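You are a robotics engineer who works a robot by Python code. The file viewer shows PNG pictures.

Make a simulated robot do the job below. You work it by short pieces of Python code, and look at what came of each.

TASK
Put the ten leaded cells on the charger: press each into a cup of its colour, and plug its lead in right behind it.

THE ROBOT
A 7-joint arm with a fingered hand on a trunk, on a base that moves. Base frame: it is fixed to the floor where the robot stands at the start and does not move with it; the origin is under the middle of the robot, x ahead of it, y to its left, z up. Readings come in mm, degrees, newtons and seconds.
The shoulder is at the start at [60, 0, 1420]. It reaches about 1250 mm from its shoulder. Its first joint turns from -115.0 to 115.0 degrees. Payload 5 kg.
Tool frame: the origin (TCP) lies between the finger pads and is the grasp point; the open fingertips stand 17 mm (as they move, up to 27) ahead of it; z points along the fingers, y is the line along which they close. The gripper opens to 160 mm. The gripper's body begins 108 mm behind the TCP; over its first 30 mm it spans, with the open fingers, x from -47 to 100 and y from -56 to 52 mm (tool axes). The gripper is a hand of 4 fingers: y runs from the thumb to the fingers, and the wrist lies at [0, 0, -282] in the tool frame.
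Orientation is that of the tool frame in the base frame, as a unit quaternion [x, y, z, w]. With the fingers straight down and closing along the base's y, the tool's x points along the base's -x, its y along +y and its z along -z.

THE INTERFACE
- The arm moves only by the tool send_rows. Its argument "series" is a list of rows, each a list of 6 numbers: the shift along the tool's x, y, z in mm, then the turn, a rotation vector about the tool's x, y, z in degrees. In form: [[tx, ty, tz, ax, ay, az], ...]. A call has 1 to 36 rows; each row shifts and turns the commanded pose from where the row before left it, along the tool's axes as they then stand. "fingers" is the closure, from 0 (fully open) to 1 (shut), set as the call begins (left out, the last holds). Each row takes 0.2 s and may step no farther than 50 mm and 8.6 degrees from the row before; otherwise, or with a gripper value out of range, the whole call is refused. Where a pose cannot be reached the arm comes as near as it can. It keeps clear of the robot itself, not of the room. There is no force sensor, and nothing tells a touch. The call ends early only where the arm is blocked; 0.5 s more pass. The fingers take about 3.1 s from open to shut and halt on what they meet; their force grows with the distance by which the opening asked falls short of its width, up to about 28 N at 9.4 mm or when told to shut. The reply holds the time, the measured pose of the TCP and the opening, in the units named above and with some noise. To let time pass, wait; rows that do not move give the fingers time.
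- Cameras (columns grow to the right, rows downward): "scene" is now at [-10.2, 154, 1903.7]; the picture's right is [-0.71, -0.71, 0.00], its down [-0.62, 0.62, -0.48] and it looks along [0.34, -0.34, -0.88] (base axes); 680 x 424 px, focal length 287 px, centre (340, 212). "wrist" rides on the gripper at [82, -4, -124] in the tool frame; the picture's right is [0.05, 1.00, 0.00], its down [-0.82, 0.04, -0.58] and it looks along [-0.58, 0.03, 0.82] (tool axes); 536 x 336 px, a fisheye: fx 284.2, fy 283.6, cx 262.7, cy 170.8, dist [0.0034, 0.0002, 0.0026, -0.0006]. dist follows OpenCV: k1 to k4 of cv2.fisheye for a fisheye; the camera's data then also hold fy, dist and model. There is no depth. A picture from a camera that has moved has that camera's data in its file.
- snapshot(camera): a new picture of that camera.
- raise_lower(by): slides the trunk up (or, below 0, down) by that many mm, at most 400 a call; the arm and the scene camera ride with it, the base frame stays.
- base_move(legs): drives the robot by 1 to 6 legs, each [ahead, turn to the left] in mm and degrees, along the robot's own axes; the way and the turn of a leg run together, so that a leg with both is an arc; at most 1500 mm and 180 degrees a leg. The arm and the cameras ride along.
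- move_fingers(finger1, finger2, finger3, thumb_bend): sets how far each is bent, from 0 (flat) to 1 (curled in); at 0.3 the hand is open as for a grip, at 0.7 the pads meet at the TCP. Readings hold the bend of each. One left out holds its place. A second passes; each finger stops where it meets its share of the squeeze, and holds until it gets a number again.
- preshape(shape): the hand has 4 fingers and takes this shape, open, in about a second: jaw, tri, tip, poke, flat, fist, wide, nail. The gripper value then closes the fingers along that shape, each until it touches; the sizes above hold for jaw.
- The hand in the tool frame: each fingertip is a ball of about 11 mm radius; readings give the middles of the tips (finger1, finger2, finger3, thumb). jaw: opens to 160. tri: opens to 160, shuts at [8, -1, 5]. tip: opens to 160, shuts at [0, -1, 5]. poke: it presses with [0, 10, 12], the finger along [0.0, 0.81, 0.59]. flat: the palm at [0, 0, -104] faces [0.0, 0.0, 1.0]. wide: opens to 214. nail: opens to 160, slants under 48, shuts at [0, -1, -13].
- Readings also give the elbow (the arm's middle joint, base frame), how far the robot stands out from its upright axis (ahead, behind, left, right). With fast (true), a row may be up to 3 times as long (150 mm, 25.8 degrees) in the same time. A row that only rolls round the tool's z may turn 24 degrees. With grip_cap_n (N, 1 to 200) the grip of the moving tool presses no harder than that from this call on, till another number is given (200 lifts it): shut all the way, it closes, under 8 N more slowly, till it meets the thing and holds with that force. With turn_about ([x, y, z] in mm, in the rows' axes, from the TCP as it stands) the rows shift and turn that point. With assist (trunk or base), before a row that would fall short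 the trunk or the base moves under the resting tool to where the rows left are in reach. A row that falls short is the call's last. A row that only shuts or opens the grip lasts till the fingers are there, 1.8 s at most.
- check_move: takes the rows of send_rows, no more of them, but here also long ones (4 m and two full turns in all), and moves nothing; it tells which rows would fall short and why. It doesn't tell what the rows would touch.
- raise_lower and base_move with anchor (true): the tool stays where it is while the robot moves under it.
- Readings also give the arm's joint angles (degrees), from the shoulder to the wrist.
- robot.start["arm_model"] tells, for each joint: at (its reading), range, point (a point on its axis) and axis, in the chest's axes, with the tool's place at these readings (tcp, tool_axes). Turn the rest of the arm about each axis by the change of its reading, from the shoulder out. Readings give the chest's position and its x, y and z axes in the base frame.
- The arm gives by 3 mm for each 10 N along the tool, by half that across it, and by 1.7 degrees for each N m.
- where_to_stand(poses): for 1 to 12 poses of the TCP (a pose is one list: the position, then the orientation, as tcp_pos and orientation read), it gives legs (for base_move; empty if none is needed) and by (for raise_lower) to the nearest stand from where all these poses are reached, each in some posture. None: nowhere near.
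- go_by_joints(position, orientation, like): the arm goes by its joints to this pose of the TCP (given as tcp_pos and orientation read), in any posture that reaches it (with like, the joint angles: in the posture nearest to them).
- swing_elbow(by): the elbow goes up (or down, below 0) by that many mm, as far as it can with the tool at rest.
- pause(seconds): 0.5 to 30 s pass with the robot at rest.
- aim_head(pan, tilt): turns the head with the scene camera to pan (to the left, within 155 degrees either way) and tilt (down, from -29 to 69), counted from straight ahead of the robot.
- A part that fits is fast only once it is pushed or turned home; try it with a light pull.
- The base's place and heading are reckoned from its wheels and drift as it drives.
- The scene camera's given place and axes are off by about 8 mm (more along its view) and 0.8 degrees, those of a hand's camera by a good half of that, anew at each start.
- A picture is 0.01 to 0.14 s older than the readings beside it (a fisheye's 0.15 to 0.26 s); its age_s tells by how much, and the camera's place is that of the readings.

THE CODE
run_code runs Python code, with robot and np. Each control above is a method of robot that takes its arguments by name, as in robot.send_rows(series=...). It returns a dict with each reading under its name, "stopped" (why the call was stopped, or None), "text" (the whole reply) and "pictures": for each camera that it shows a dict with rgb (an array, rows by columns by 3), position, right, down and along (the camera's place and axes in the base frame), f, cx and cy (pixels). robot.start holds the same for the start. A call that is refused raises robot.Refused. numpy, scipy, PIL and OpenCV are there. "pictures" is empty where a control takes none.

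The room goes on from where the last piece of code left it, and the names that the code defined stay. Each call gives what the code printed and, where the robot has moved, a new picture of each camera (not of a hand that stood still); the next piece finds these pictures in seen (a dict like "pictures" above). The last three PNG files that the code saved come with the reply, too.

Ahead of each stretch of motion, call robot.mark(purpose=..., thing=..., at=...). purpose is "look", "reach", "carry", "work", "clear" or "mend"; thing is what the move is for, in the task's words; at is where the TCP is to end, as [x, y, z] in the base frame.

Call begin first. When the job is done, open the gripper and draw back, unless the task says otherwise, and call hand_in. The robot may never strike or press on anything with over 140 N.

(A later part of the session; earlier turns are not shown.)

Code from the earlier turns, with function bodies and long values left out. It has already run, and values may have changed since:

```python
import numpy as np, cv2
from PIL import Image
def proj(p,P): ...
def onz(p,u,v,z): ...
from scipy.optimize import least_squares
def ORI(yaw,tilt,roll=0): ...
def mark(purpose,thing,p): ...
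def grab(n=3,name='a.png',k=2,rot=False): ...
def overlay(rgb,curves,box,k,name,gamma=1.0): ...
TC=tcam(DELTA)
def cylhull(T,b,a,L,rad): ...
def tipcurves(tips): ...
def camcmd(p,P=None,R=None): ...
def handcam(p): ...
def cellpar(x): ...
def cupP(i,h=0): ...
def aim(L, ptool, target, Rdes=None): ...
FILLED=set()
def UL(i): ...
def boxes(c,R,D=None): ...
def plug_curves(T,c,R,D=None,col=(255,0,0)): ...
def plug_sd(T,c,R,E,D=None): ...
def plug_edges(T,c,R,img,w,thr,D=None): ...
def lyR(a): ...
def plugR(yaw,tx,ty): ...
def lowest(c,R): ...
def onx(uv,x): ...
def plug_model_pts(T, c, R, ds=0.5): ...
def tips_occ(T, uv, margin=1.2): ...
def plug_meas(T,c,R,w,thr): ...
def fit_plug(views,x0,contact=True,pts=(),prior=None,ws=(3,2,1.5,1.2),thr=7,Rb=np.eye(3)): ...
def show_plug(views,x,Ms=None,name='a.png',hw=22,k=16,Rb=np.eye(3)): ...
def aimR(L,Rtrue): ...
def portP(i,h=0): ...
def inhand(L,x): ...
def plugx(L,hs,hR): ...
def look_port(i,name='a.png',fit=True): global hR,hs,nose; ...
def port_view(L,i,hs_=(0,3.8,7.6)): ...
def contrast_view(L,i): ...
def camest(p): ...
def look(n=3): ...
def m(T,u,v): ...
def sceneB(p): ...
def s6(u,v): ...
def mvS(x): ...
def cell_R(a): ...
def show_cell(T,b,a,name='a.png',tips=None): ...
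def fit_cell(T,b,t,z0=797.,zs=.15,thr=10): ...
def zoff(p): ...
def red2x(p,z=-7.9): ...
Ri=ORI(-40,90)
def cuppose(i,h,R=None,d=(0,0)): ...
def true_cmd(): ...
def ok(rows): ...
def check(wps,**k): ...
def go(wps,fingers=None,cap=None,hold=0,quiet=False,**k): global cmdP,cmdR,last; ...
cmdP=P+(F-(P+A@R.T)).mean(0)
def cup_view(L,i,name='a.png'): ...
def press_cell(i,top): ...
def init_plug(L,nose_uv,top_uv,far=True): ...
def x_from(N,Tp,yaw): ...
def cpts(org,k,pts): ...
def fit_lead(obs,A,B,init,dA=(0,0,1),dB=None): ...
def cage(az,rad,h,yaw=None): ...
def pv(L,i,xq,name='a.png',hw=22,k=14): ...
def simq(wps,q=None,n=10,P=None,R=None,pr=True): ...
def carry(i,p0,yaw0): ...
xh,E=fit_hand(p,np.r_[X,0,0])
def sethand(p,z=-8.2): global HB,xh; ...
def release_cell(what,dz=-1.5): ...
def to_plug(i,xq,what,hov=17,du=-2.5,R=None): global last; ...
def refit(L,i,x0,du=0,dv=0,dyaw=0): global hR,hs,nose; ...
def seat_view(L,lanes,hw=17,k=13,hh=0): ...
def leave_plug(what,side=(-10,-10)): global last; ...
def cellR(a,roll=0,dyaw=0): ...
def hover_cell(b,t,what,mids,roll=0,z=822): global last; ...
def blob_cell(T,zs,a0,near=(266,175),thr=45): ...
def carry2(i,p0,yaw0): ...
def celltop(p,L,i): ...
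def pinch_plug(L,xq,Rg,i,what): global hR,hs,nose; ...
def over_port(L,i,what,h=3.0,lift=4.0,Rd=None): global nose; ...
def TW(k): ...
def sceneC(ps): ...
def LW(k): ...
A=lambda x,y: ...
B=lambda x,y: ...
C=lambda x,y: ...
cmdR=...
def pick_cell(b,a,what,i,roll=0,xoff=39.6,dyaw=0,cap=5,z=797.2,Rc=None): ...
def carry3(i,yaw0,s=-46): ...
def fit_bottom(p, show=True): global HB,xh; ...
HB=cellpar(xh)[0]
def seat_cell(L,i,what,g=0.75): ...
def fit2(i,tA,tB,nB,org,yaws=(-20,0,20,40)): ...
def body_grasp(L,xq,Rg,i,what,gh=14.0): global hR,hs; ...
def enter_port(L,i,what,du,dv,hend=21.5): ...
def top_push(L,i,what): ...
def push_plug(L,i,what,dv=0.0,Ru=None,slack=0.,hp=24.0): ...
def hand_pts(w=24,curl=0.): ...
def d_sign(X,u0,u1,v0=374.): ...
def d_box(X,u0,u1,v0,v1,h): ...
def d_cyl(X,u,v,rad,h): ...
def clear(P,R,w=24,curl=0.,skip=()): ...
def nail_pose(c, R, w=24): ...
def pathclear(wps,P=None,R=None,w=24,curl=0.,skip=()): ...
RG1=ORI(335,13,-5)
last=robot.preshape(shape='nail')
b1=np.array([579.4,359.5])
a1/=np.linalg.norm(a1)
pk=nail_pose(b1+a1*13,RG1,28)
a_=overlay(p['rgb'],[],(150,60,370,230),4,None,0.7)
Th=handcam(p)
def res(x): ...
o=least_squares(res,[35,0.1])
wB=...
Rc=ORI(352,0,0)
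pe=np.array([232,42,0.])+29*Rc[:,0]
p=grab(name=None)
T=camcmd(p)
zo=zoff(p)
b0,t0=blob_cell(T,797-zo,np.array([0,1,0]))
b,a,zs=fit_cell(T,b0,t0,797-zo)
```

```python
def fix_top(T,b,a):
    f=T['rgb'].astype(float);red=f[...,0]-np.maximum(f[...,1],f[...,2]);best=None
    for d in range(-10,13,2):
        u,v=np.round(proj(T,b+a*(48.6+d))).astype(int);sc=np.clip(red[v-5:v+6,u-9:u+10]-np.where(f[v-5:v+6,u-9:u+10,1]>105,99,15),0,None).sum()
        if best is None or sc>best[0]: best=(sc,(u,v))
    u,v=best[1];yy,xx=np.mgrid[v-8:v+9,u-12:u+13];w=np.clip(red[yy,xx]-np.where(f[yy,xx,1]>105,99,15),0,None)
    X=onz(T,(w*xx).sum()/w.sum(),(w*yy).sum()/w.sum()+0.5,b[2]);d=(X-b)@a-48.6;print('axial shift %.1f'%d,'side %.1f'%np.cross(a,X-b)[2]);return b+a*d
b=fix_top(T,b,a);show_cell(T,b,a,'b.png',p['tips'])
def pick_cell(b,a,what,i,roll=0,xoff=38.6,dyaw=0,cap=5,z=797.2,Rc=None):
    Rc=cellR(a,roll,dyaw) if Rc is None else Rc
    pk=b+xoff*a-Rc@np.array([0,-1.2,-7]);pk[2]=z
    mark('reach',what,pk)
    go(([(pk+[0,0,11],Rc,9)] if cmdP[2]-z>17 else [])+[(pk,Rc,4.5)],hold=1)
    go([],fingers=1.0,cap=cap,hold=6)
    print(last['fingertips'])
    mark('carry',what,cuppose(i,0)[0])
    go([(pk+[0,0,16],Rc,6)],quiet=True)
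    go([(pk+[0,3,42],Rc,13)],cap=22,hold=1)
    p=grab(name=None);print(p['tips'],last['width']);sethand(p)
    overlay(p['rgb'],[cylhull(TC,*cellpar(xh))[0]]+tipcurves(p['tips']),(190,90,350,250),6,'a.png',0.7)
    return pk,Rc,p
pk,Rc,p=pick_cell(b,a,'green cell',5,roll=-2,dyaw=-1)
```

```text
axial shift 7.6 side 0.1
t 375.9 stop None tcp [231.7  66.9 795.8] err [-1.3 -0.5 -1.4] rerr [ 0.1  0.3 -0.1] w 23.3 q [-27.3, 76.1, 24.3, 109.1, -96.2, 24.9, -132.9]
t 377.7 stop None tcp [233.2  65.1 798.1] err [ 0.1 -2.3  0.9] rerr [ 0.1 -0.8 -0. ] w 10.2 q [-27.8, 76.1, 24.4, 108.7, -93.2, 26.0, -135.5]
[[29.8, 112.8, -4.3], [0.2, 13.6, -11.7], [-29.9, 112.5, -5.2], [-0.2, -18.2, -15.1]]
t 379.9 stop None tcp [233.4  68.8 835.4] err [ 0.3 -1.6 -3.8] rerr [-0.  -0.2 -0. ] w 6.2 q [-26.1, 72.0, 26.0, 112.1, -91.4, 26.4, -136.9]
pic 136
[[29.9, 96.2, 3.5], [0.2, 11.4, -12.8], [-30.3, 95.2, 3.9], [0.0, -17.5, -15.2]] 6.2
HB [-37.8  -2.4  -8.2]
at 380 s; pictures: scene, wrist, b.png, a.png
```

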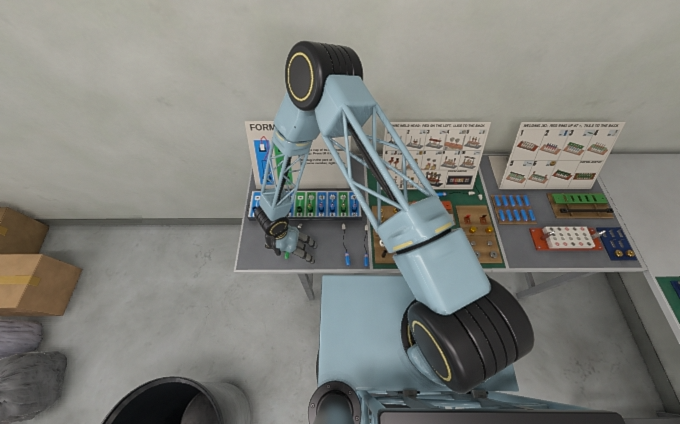

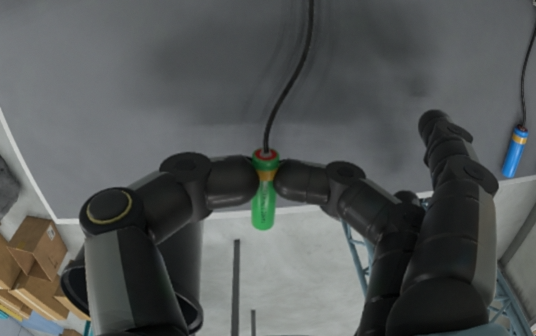

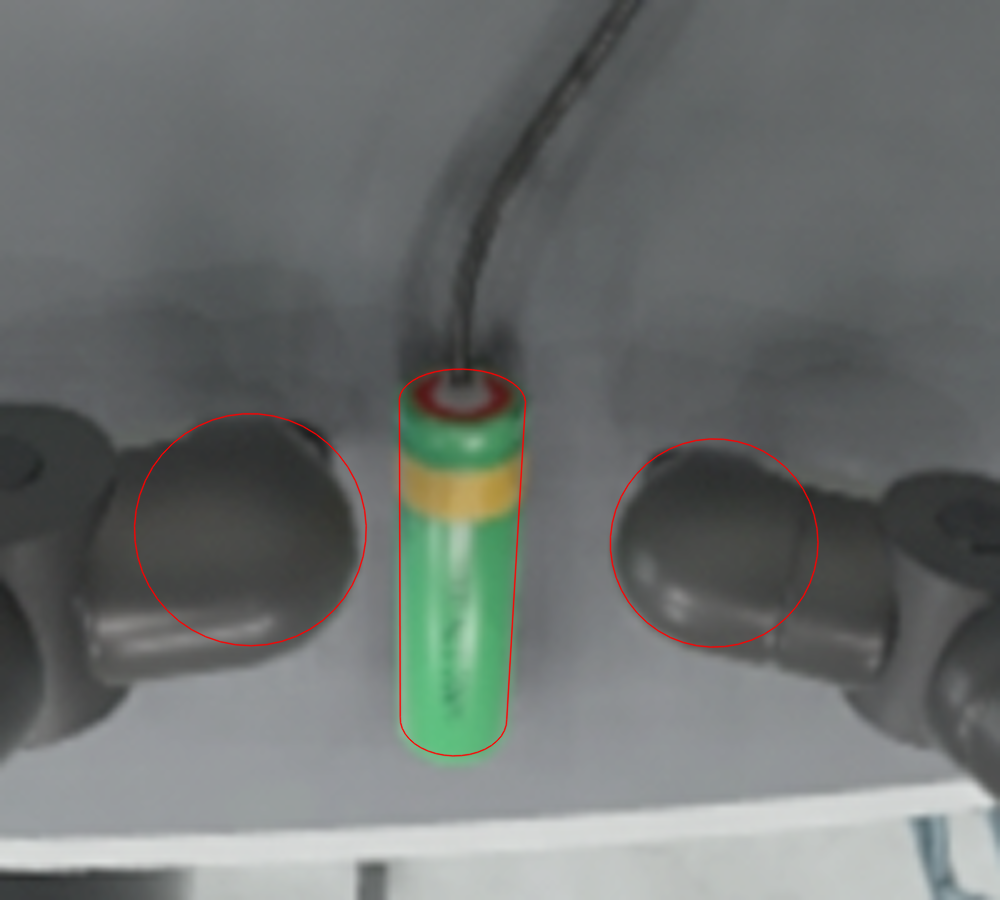

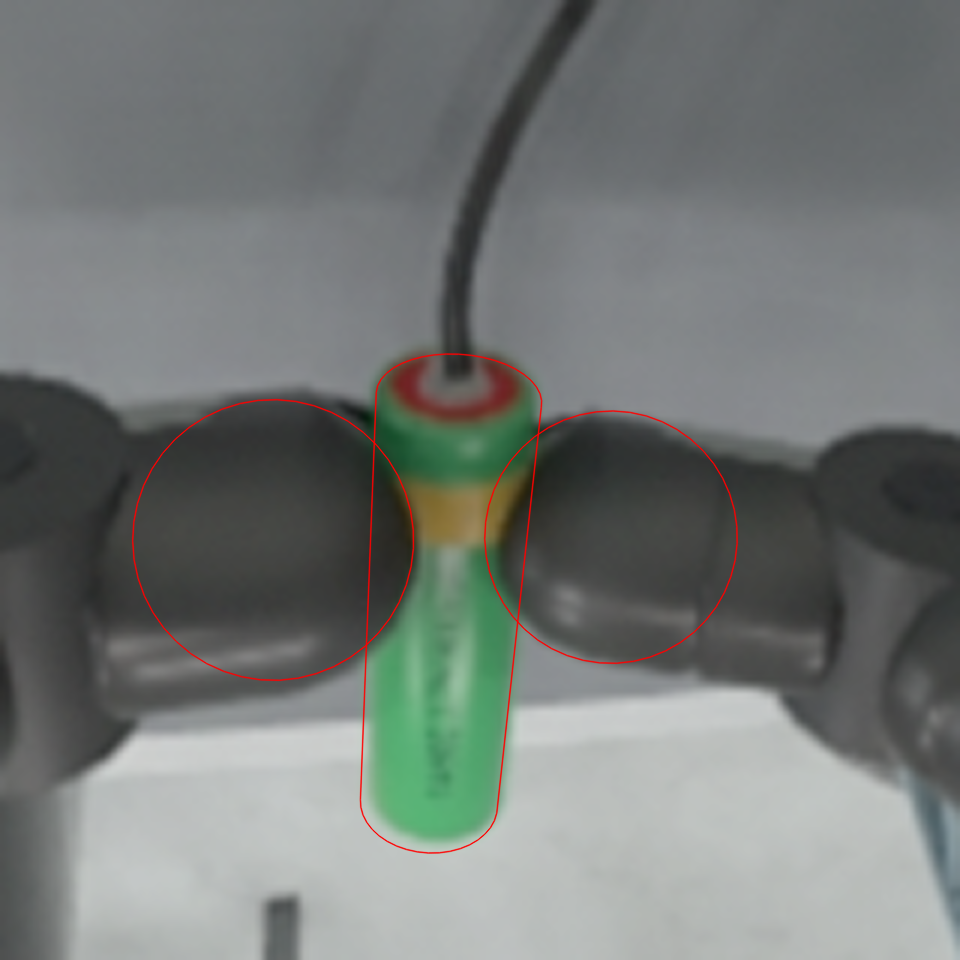

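```python
import inspect
cw=carry3(5,-7,-48)
simq(cw)
if check(cw):
    mark('carry','green cell to cup 5',cw[-1][0])
    go(cw,hold=2)
    p,L=look();sethand(p);cup_view(L,5)
```

```text
[-27.0, 69.0, 32.0, 107.0, -71.0, 47.0, -158.0] 0.0
[-39.0, 69.0, 26.0, 97.0, -65.0, 72.0, -159.0] 0.0
[-50.0, 74.0, 13.0, 91.0, -72.0, 81.0, -133.0] 0.0
[-58.0, 83.0, 3.0, 87.0, -81.0, 86.0, -108.0] 0.0
[-61.0, 91.0, -0.0, 79.0, -81.0, 91.0, -100.0] 0.0
15 every row is in reach
t 383.6 stop None tcp [271.6 250.9 913.9] err [ 0.5 -1.1 -3.5] rerr [-0.3 -0.4  0.2] w 5.5 q [-61.3, 91.9, -1.0, 78.7, -79.9, 90.7, -99.9]
pic 137
locate n 435 inl 399 med 0.20 x [-0.49, -0.46, 1.81, -0.25, -0.1, 0.06]
HB [-37.1  -2.5  -8.2]
bottom rel cup [-0.1 -2.3 43.2] axis [-0.002, 0.004, 1.0] tips [0.2, 11.4, -12.8] [0.0, -17.5, -15.2]
at 384 s; pictures: scene, wrist, a.png
```

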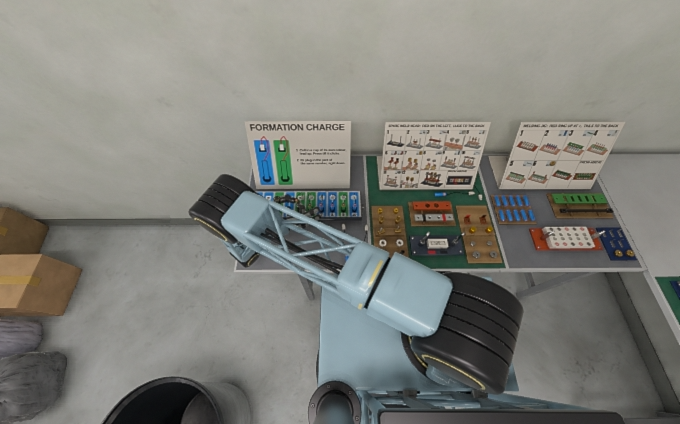

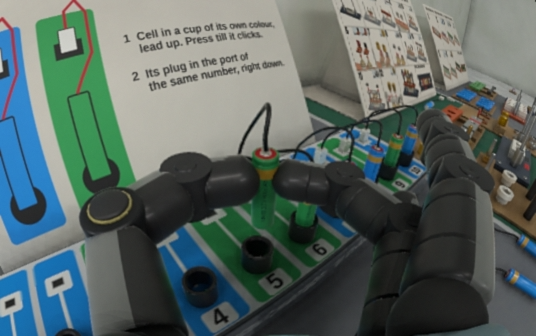

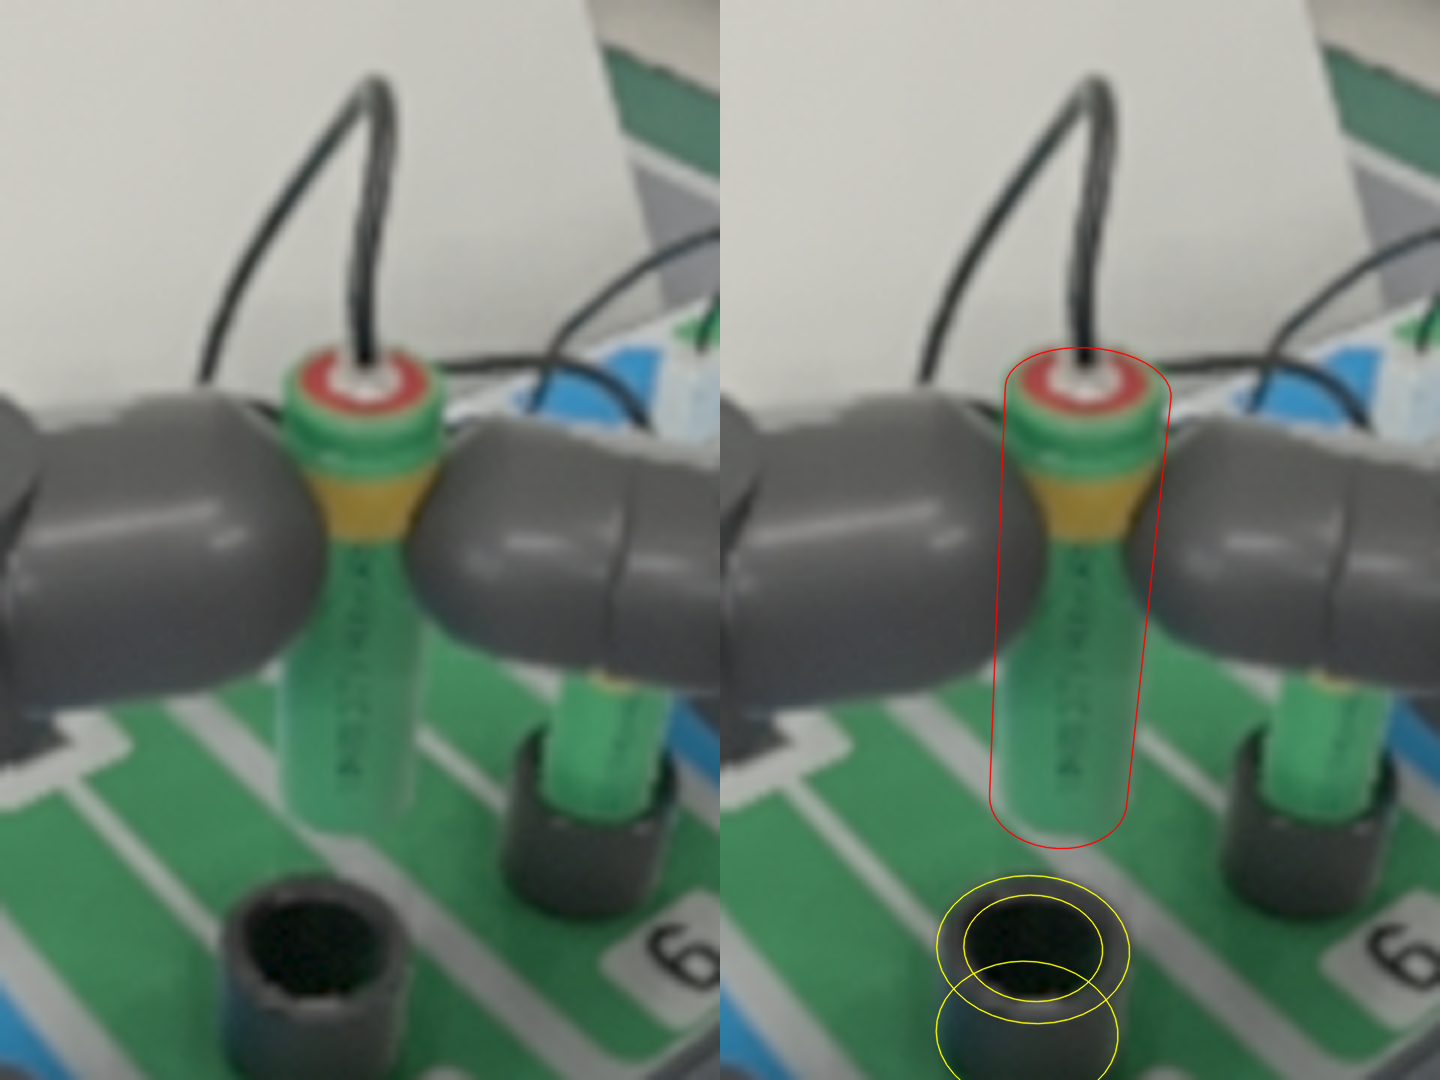

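```python
go([aim(L,HB+[0,0.4,0.8],cupP(5,20),Ri)+(12,)],hold=2)
p,L=look();fit_bottom(p);cup_view(L,5)
```

```text
t 385.3 stop None tcp [271.4 252.  890.2] err [ 1.1 -1.9 -3.9] rerr [-0.2 -0.   0.2] w 5.5 q [-61.2, 94.7, -1.2, 75.2, -79.7, 90.5, -100.2]
pic 138
locate n 420 inl 382 med 0.20 x [-1.08, -0.62, 1.34, -0.17, 0.33, -0.06]
HB [-37.5  -1.8  -6.7] ang [-0.7 -1.7] n 50
bottom rel cup [ 0.6  0.  18.9] axis [0.006, 0.003, 1.0] tips [0.2, 11.4, -12.8] [0.0, -17.5, -15.2]
at 385 s; pictures: scene, wrist, a.png
```

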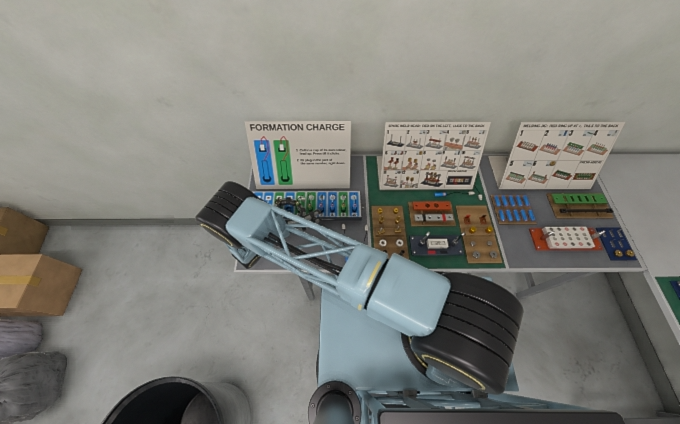

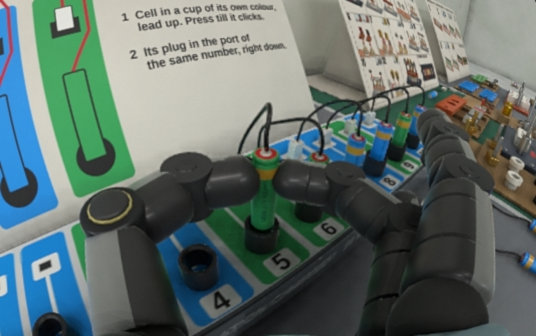

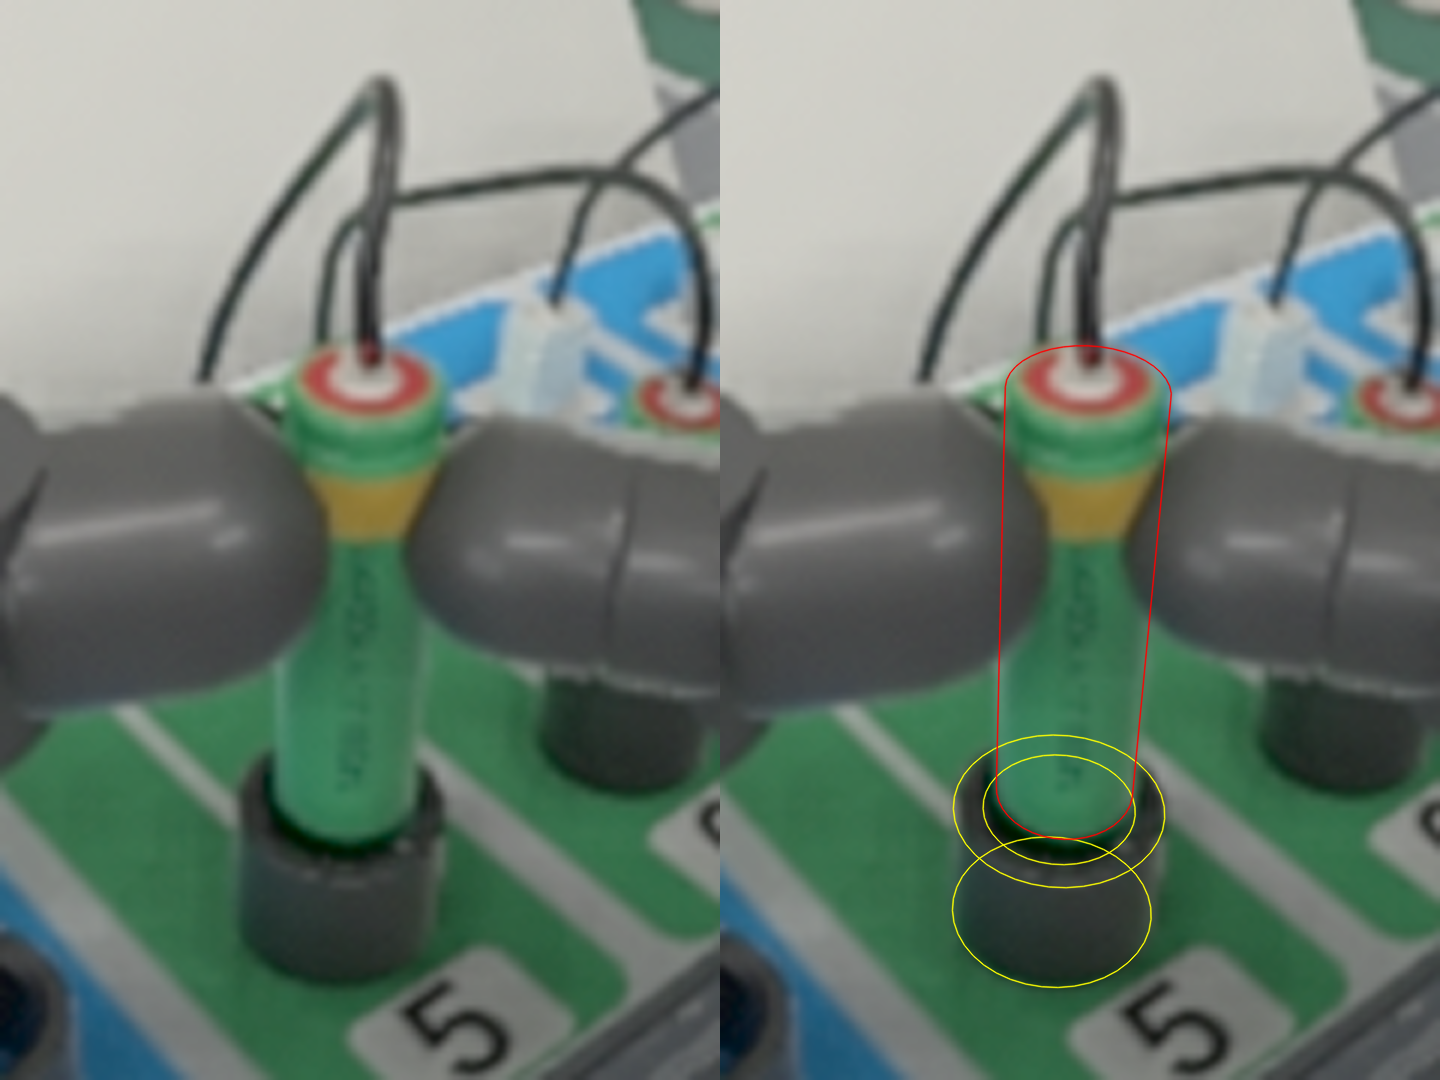

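```python
p,L=seat_cell(L,5,'green cell into cup 5')
```

```text
pic 139
locate n 403 inl 360 med 0.20 x [0.65, -0.76, 3.88, -0.18, 0.31, -0.09]
red [265.5 153.8] top rel cup [-0.5  0.5 62.6]
bottom rel cup [ 0.3  0.3 13.7] axis [0.005, 0.003, 1.0] tips [0.2, 11.4, -12.8] [0.0, -17.5, -15.2]
t 387.8 stop None tcp [270.  251.6 869.3] err [ 0.1 -2.3  0.6] rerr [-0.1 -0.   0.1] w 4.9 q [-58.7, 97.4, 2.2, 71.7, -83.2, 93.3, -100.6]
pic 140
locate n 399 inl 356 med 0.20 x [-1.03, -0.06, 1.51, -0.11, 0.34, -0.16]
red [266.1 152.3] top rel cup [-0.8  0.7 47.5]
bottom rel cup [-0.6  0.4 -2. ] axis [0.006, 0.002, 1.0] tips [0.2, 11.4, -12.8] [0.0, -16.0, -14.9]
t 388.3 stop None tcp [270.1 251.5 869.7] err [ 0.2 -2.4 -1.9] rerr [-0.3  0.1  0.1] w 4.9 q [-58.7, 97.2, 2.2, 72.1, -83.2, 93.2, -100.5]
pic 141
locate n 393 inl 343 med 0.20 x [-0.74, 0.14, 1.03, -0.15, 0.46, -0.02]
red [266.2 151.8] top rel cup [-0.6  0.5 47.6]
bottom rel cup [-0.5  0.3 -2.2] axis [0.008, 0.003, 1.0] tips [0.2, 11.4, -12.8] [0.0, -16.0, -14.9]
hand rose -0.3
at 388 s; pictures: scene, wrist, a.png
```

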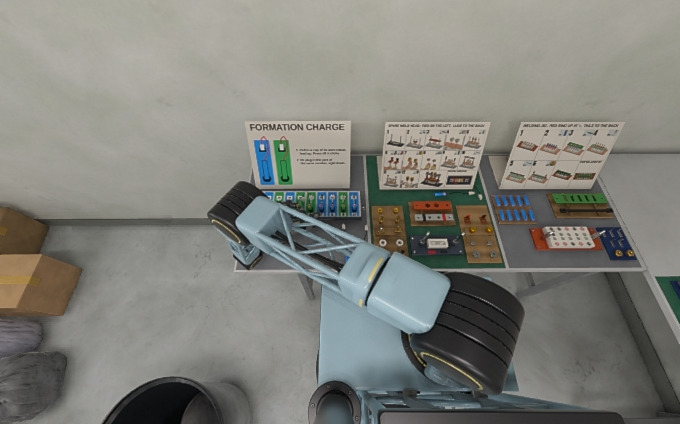

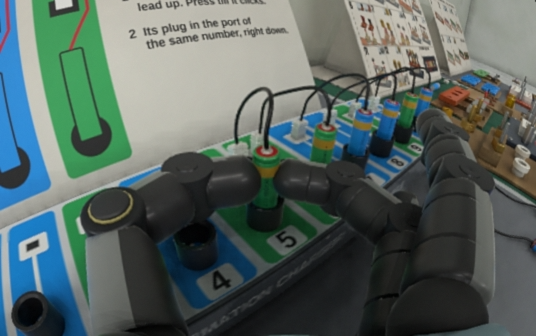

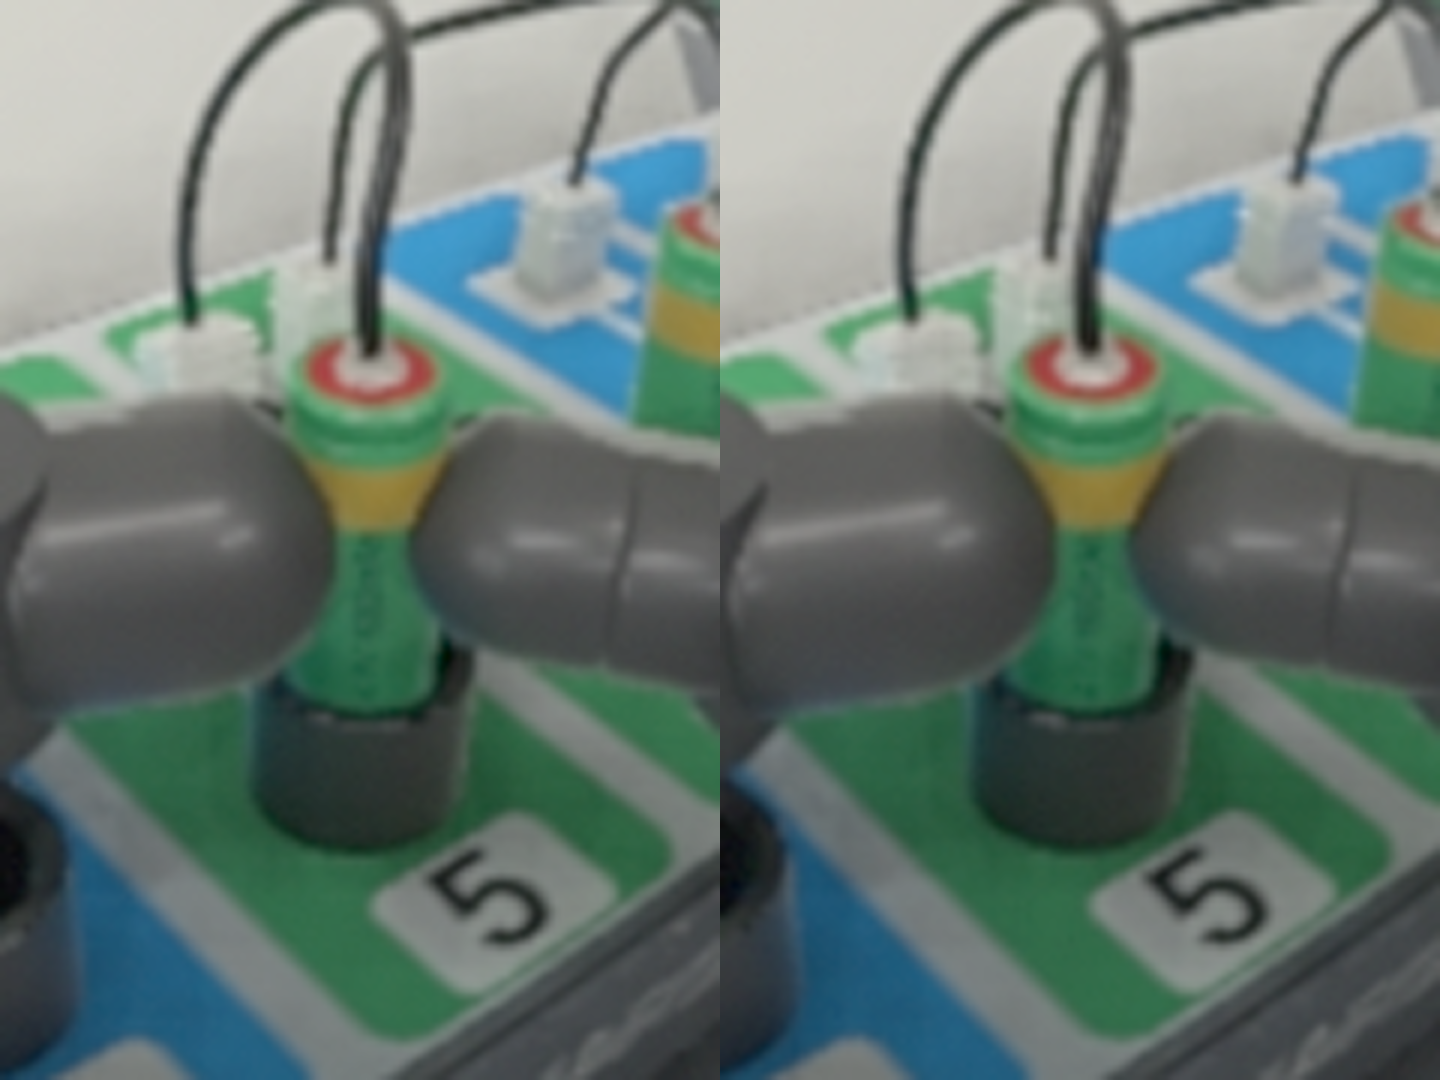

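```python
go([(cmdP+[0,0,3.0],cmdR,3)],hold=1)
p,L=look();t=celltop(p,L,5);LA=L
if t[2]<49.8:
    FILLED.add(5)
    cup_view(L,5,'b.png')
    p,L=release_cell('green cell in cup 5',-2.5);LB=L
```

```text
t 389.0 stop None tcp [269.4 252.4 871.5] err [-0.6 -1.5 -3.1] rerr [-0.4 -0.   0.1] w 4.8 q [-58.7, 97.1, 2.2, 72.2, -83.2, 93.2, -100.6]
pic 142
locate n 387 inl 351 med 0.20 x [-0.53, -0.19, 0.53, -0.29, 0.34, -0.08]
red [266.5 152.6] top rel cup [-0.6  0.6 47.8]
bottom rel cup [-0.5  0.2 -1.5] axis [0.006, 0.005, 1.0] tips [0.2, 11.4, -12.8] [0.0, -16.0, -14.9]
t 392.2 stop None tcp [243.8 222.9 933.3] err [-1.7 -1.9 -2.8] rerr [-0.1  0.   0.1] w 31.4 q [-50.6, 79.3, 13.4, 86.1, -76.4, 82.0, -102.0]
pic 143
locate n 673 inl 631 med 0.11 x [-0.29, -1.46, 0.39, -0.22, 0.25, -0.08]
crop origin 173 89 k 10
at 392 s; pictures: scene, wrist, b.png, a.png
```

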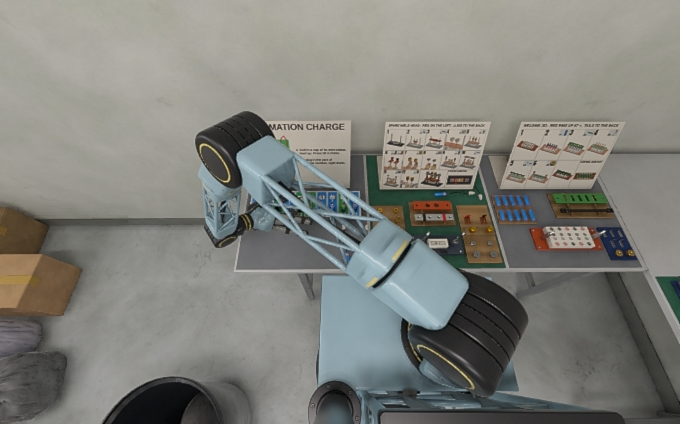

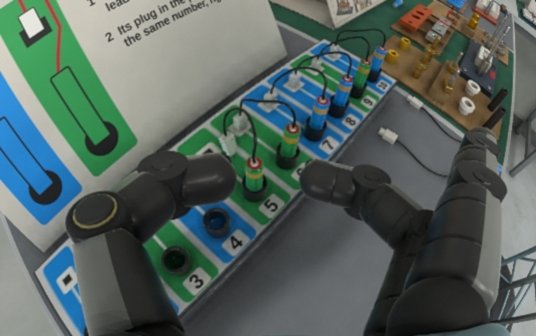

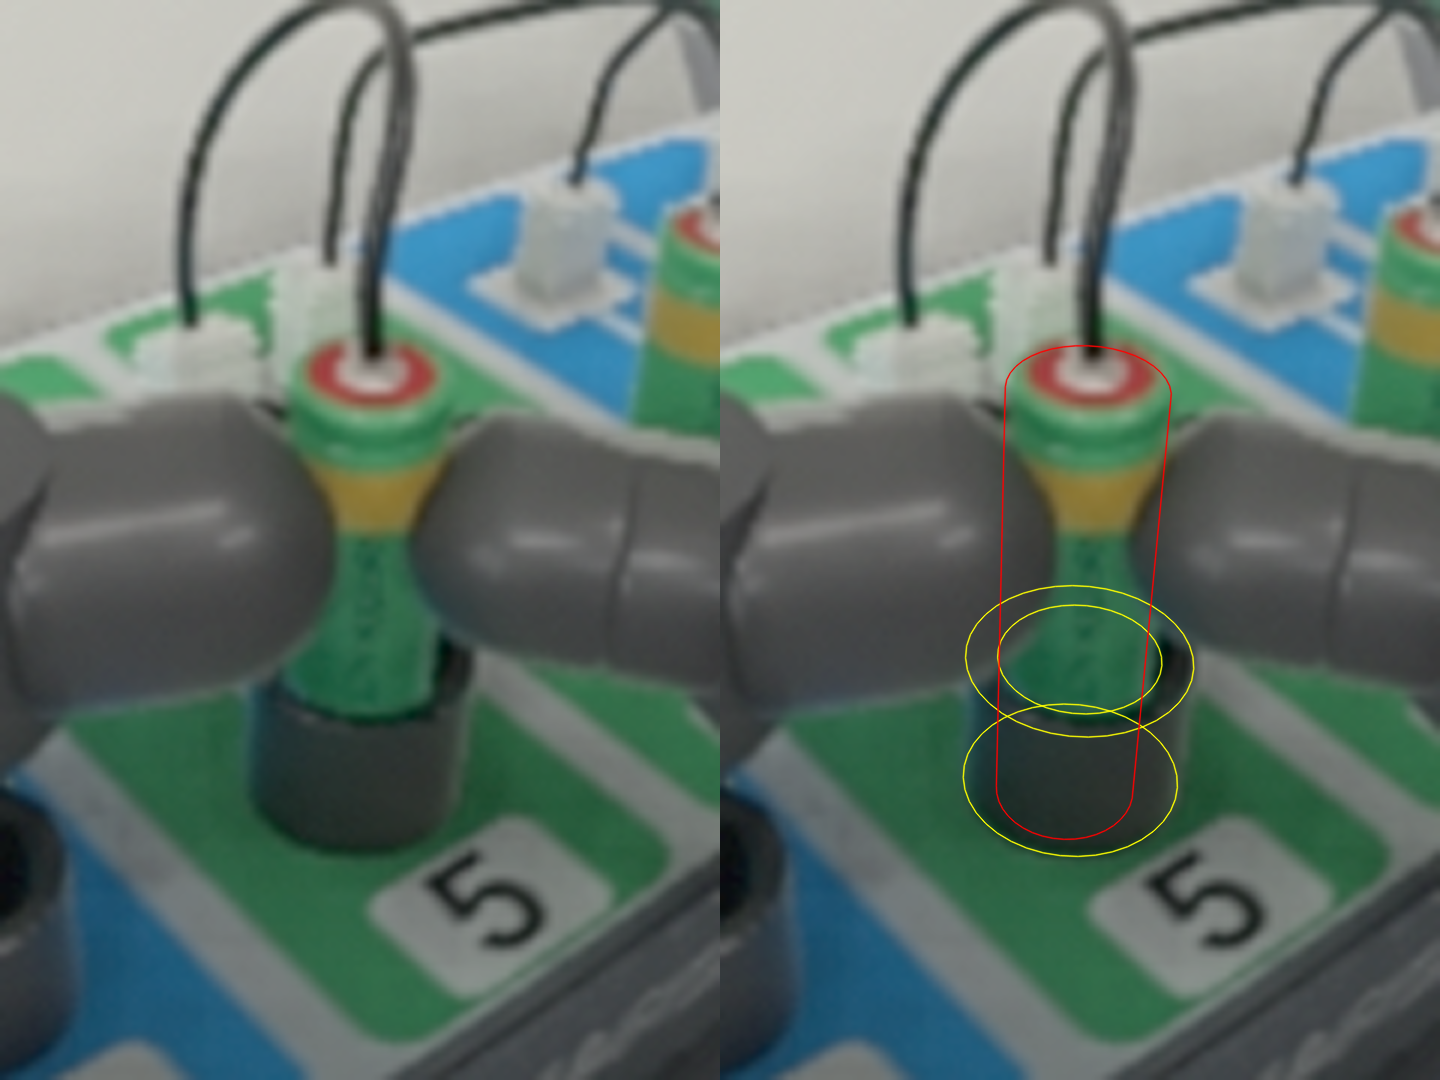

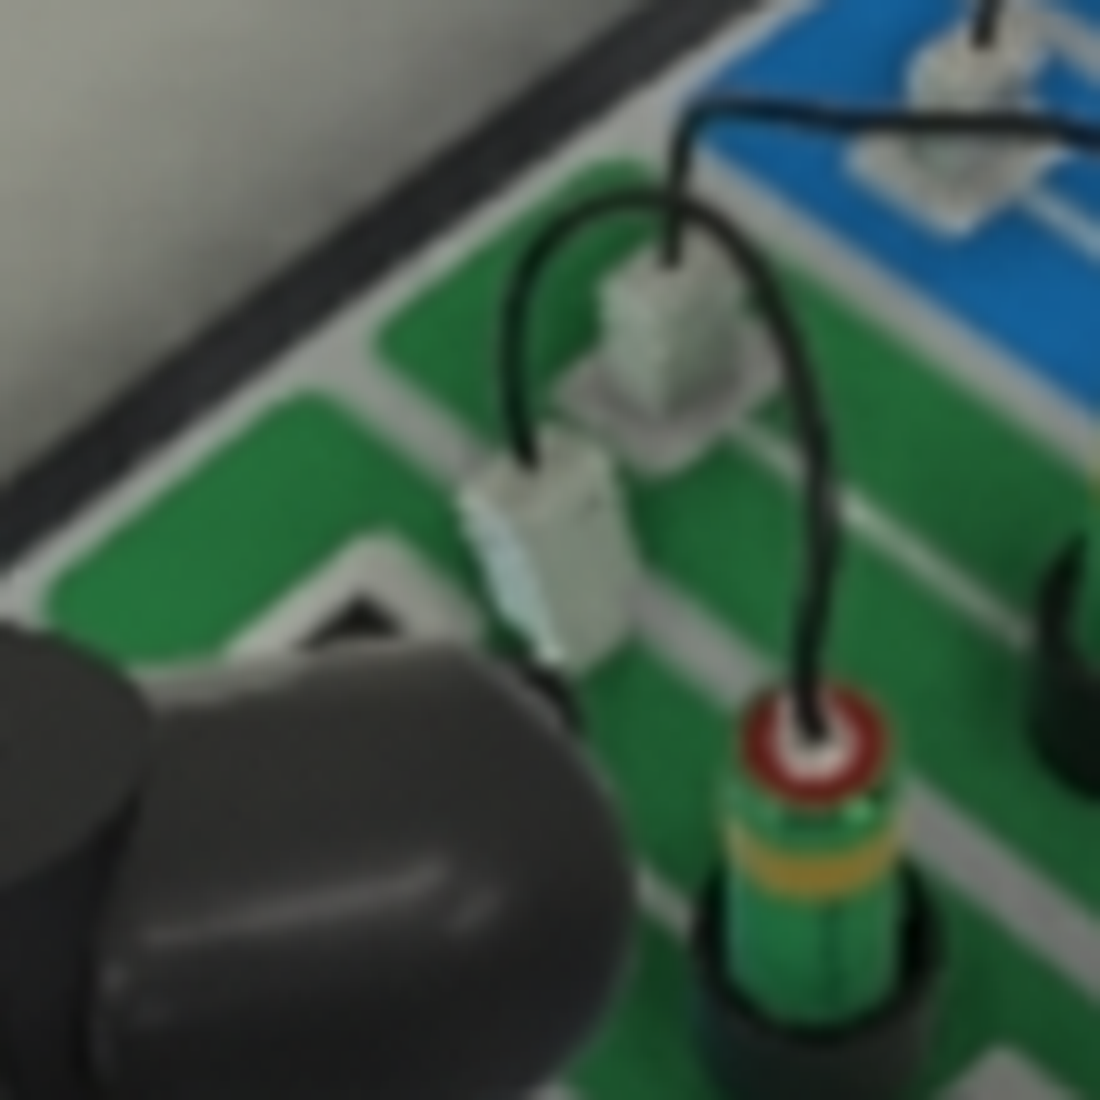

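```python
xq=fit2(5,(190,330),(530,468),(590,650),(173,89))
```

```text
nose [ 14.7 -18.9   1.5] tops [array([ 15.1, -12. ,  24.1]), array([26.4,  1.5,  1.2])]
top [ 15.6 -11.5  23.2] [0.0, 0.0]
plug [279.1, 292.3, 842.7, 2.7, -17.2, 1.8] n [62, 163] med 0.17
plug [279.1, 292.3, 842.7, 2.7, -17.2, 1.7] n [62, 163] med 0.16
plug [279.1, 292.3, 842.7, 2.8, -17.2, 1.7] n [62, 163] med 0.17
plug [279.1, 292.3, 842.7, 2.9, -17.2, 1.6] n [62, 164] med 0.16
[ 15.1 -16.3   8.1   2.9 -17.2   1.6]
at 392 s; pictures: a.png
```

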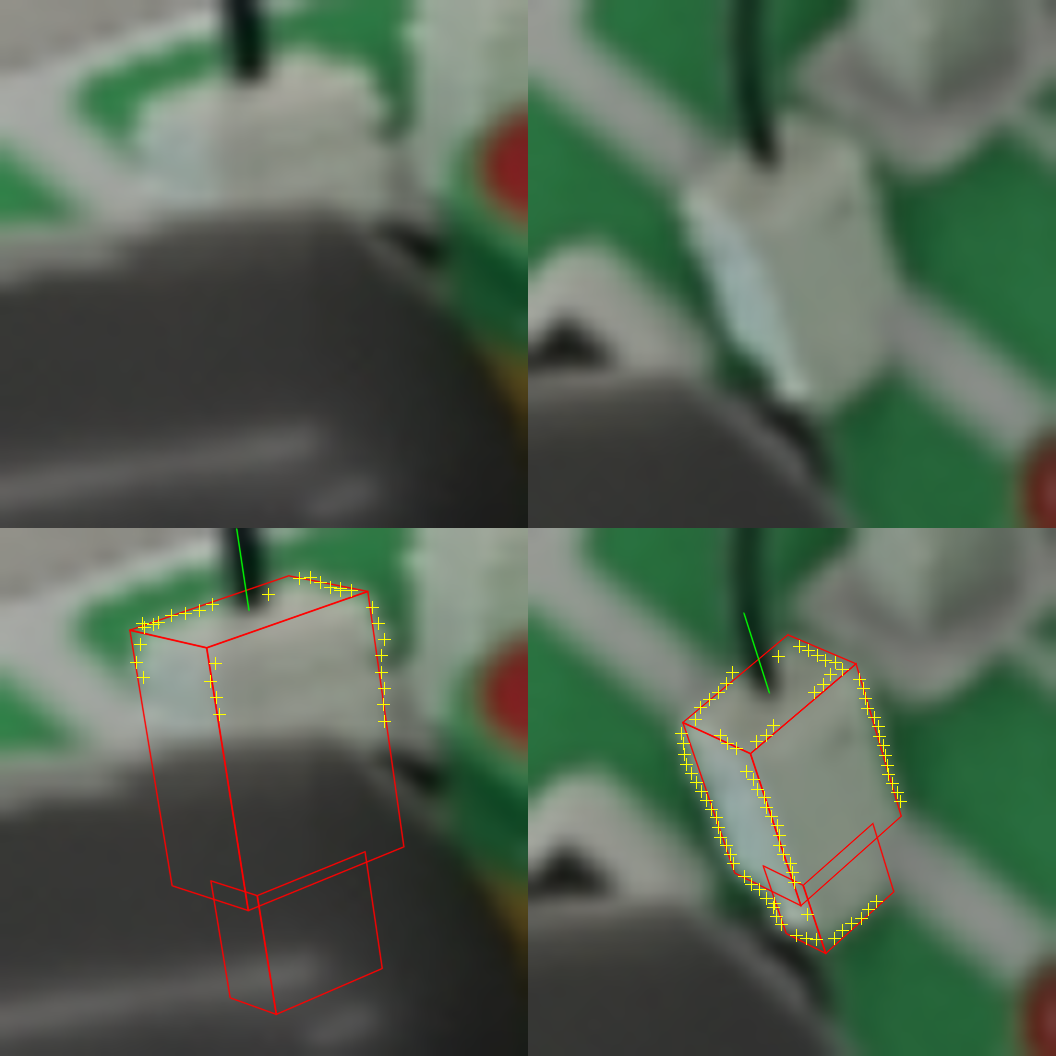

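```python
p,L,Rg=to_plug(5,xq,'plug of cell 5')
LC=L
x,Ms=fit_plug([LB,LC],xq,True,prior=(xq,np.array([2,2,2,10,5,5])));show_plug([LB,LC],x,Ms,'b.png',k=12);print(x-np.r_[portP(5),0,0,0])
```

```text
23 every row is in reach
t 398.3 stop None tcp [276.5 306.4 888.4] err [-2.8 -2.5 -3.1] rerr [-0.2 -0.   0.1] w 18.9 q [-10.5, 75.3, 26.9, 79.6, -25.7, 47.1, -51.6]
pic 144
locate n 961 inl 876 med 0.20 x [-2.42, -2.21, -0.87, -0.47, -0.1, -0.05]
[11.4 -4.2 52.9] [[30.5, 124.3, -14.7], [-0.3, 19.8, 5.6], [-30.5, 125.2, -15.1], [-0.2, -22.7, 4.6]]
plug [279.1, 292.5, 842.6, 0.4, -16.7, 0.8] n [161, 122] med 0.20
[ 15.1 -16.1   8.    0.4 -16.7   0.8]
at 398 s; pictures: scene, wrist, a.png, b.png
```

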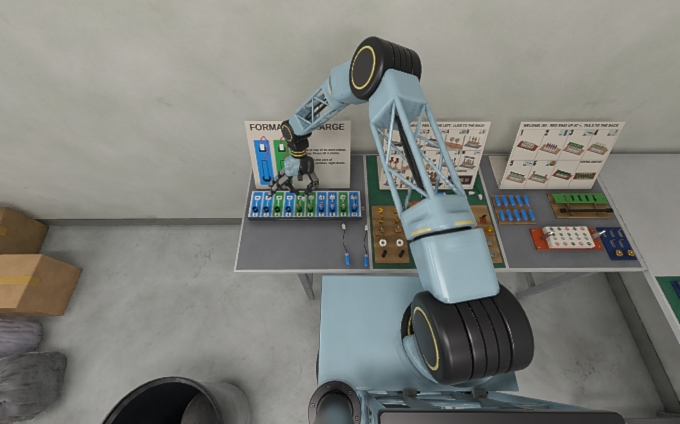

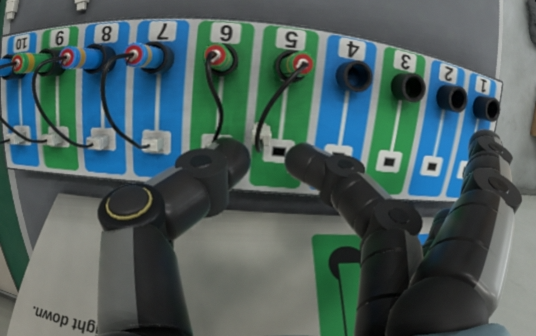

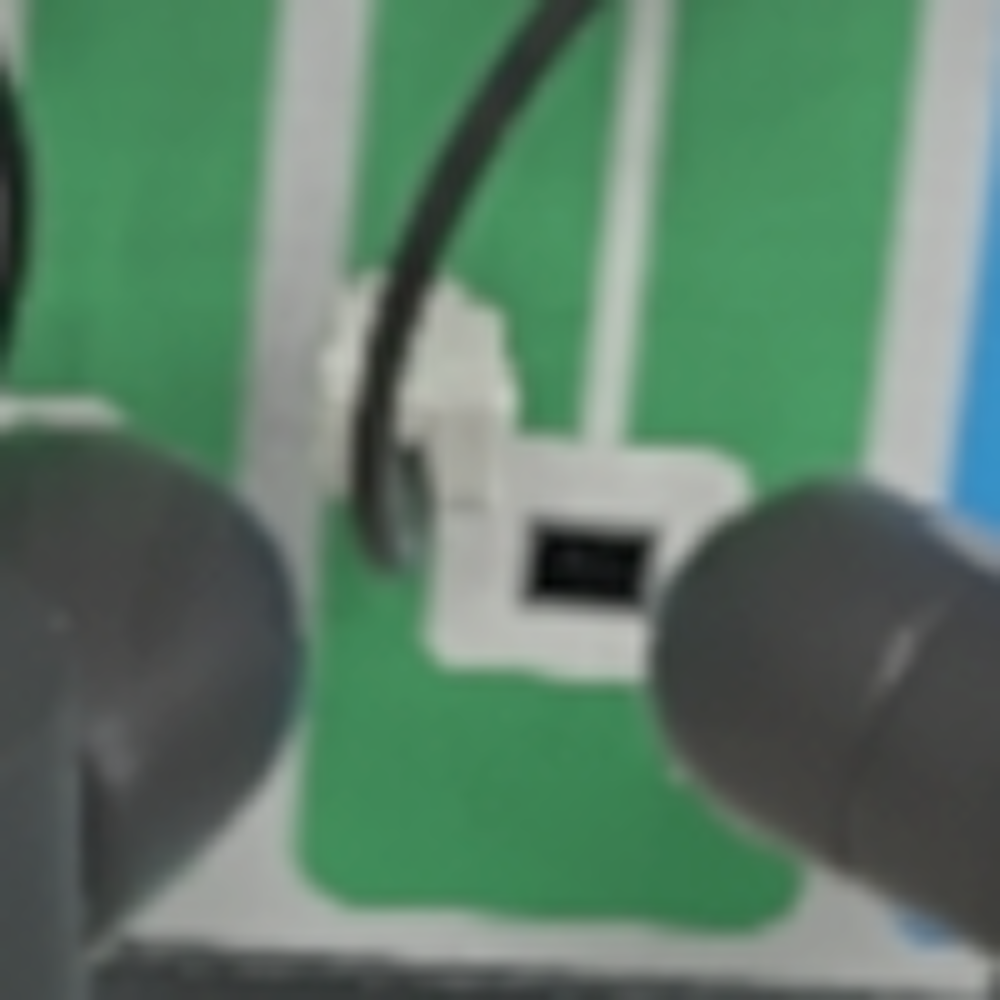

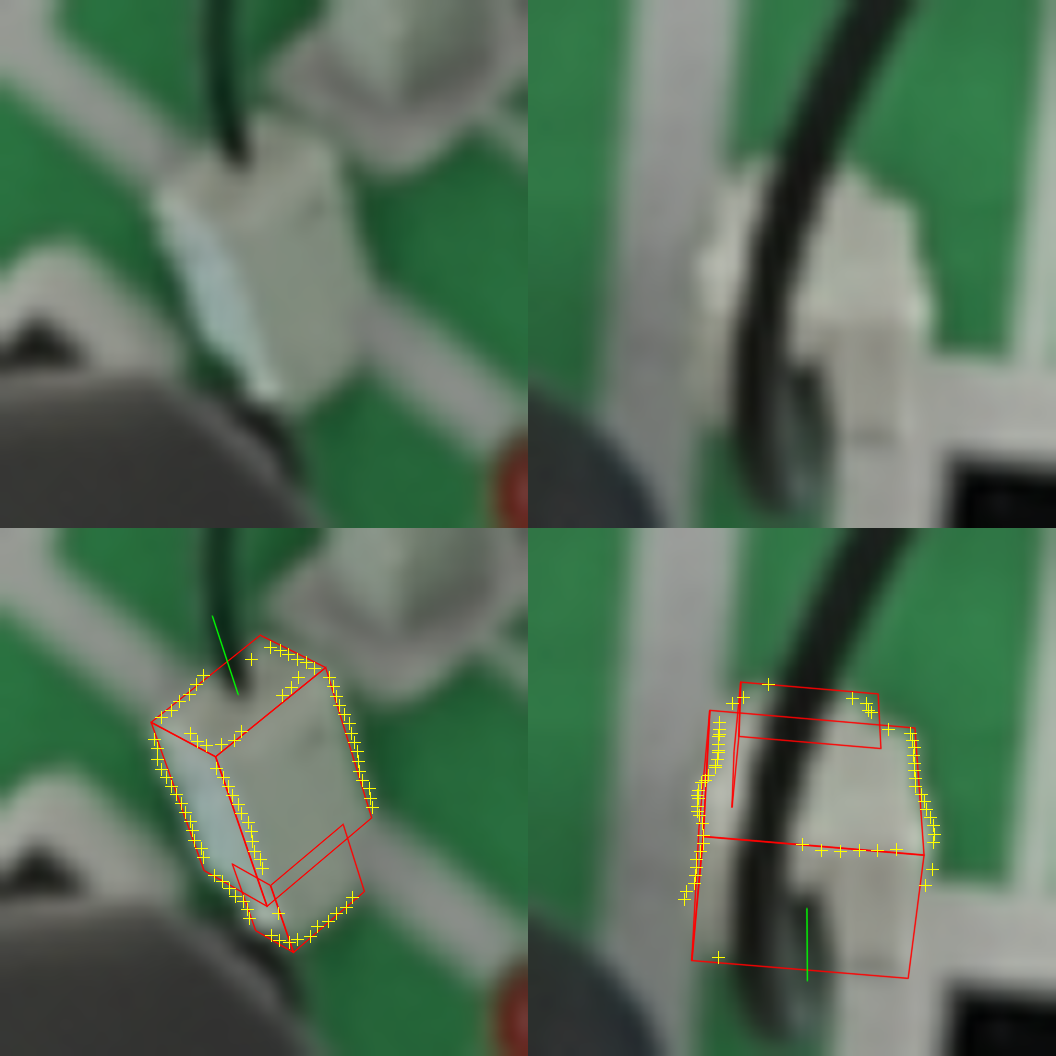

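```python
xq=x
p,L=pinch_plug(L,xq,Rg,5,'plug of cell 5')
p,L,x0=over_port(L,5,'plug of cell 5')
```

```text
t 401.4 stop None tcp [281.5 303.5 875.3] err [-1.1 -2.8 -1.8] rerr [-0.2 -0.2  0.2] w 0.1 q [-10.6, 76.1, 26.3, 79.6, -26.2, 45.6, -51.5]
pic 145
locate n 851 inl 762 med 0.21 x [-2.87, -1.83, -0.71, -0.29, -0.18, -0.09]
in hand (pred) [ 0.7 -0.  17. ] [[30.1, 112.6, -5.6], [-0.2, 8.9, 7.5], [-29.4, 107.3, -1.5], [0.1, -10.3, 4.4]]
t 403.2 stop None tcp [265.5 311.7 877.7] err [-1.6 -1.2 -3.5] rerr [-0.4 -0.4 -0.1] w 0.1 q [-20.9, 68.7, 14.9, 90.8, -32.7, 24.8, -37.1]
pic 146
locate n 879 inl 795 med 0.20 x [-2.68, -1.32, -1.17, -0.51, -0.06, -0.24]
pred [-0.2  0.6  9.3 -0.2 -0.2  0.1] tool h 42.24176098924647
nose rel port [-0.2  0.6  1.7]
at 403 s; pictures: scene, wrist, b.png, a.png
```

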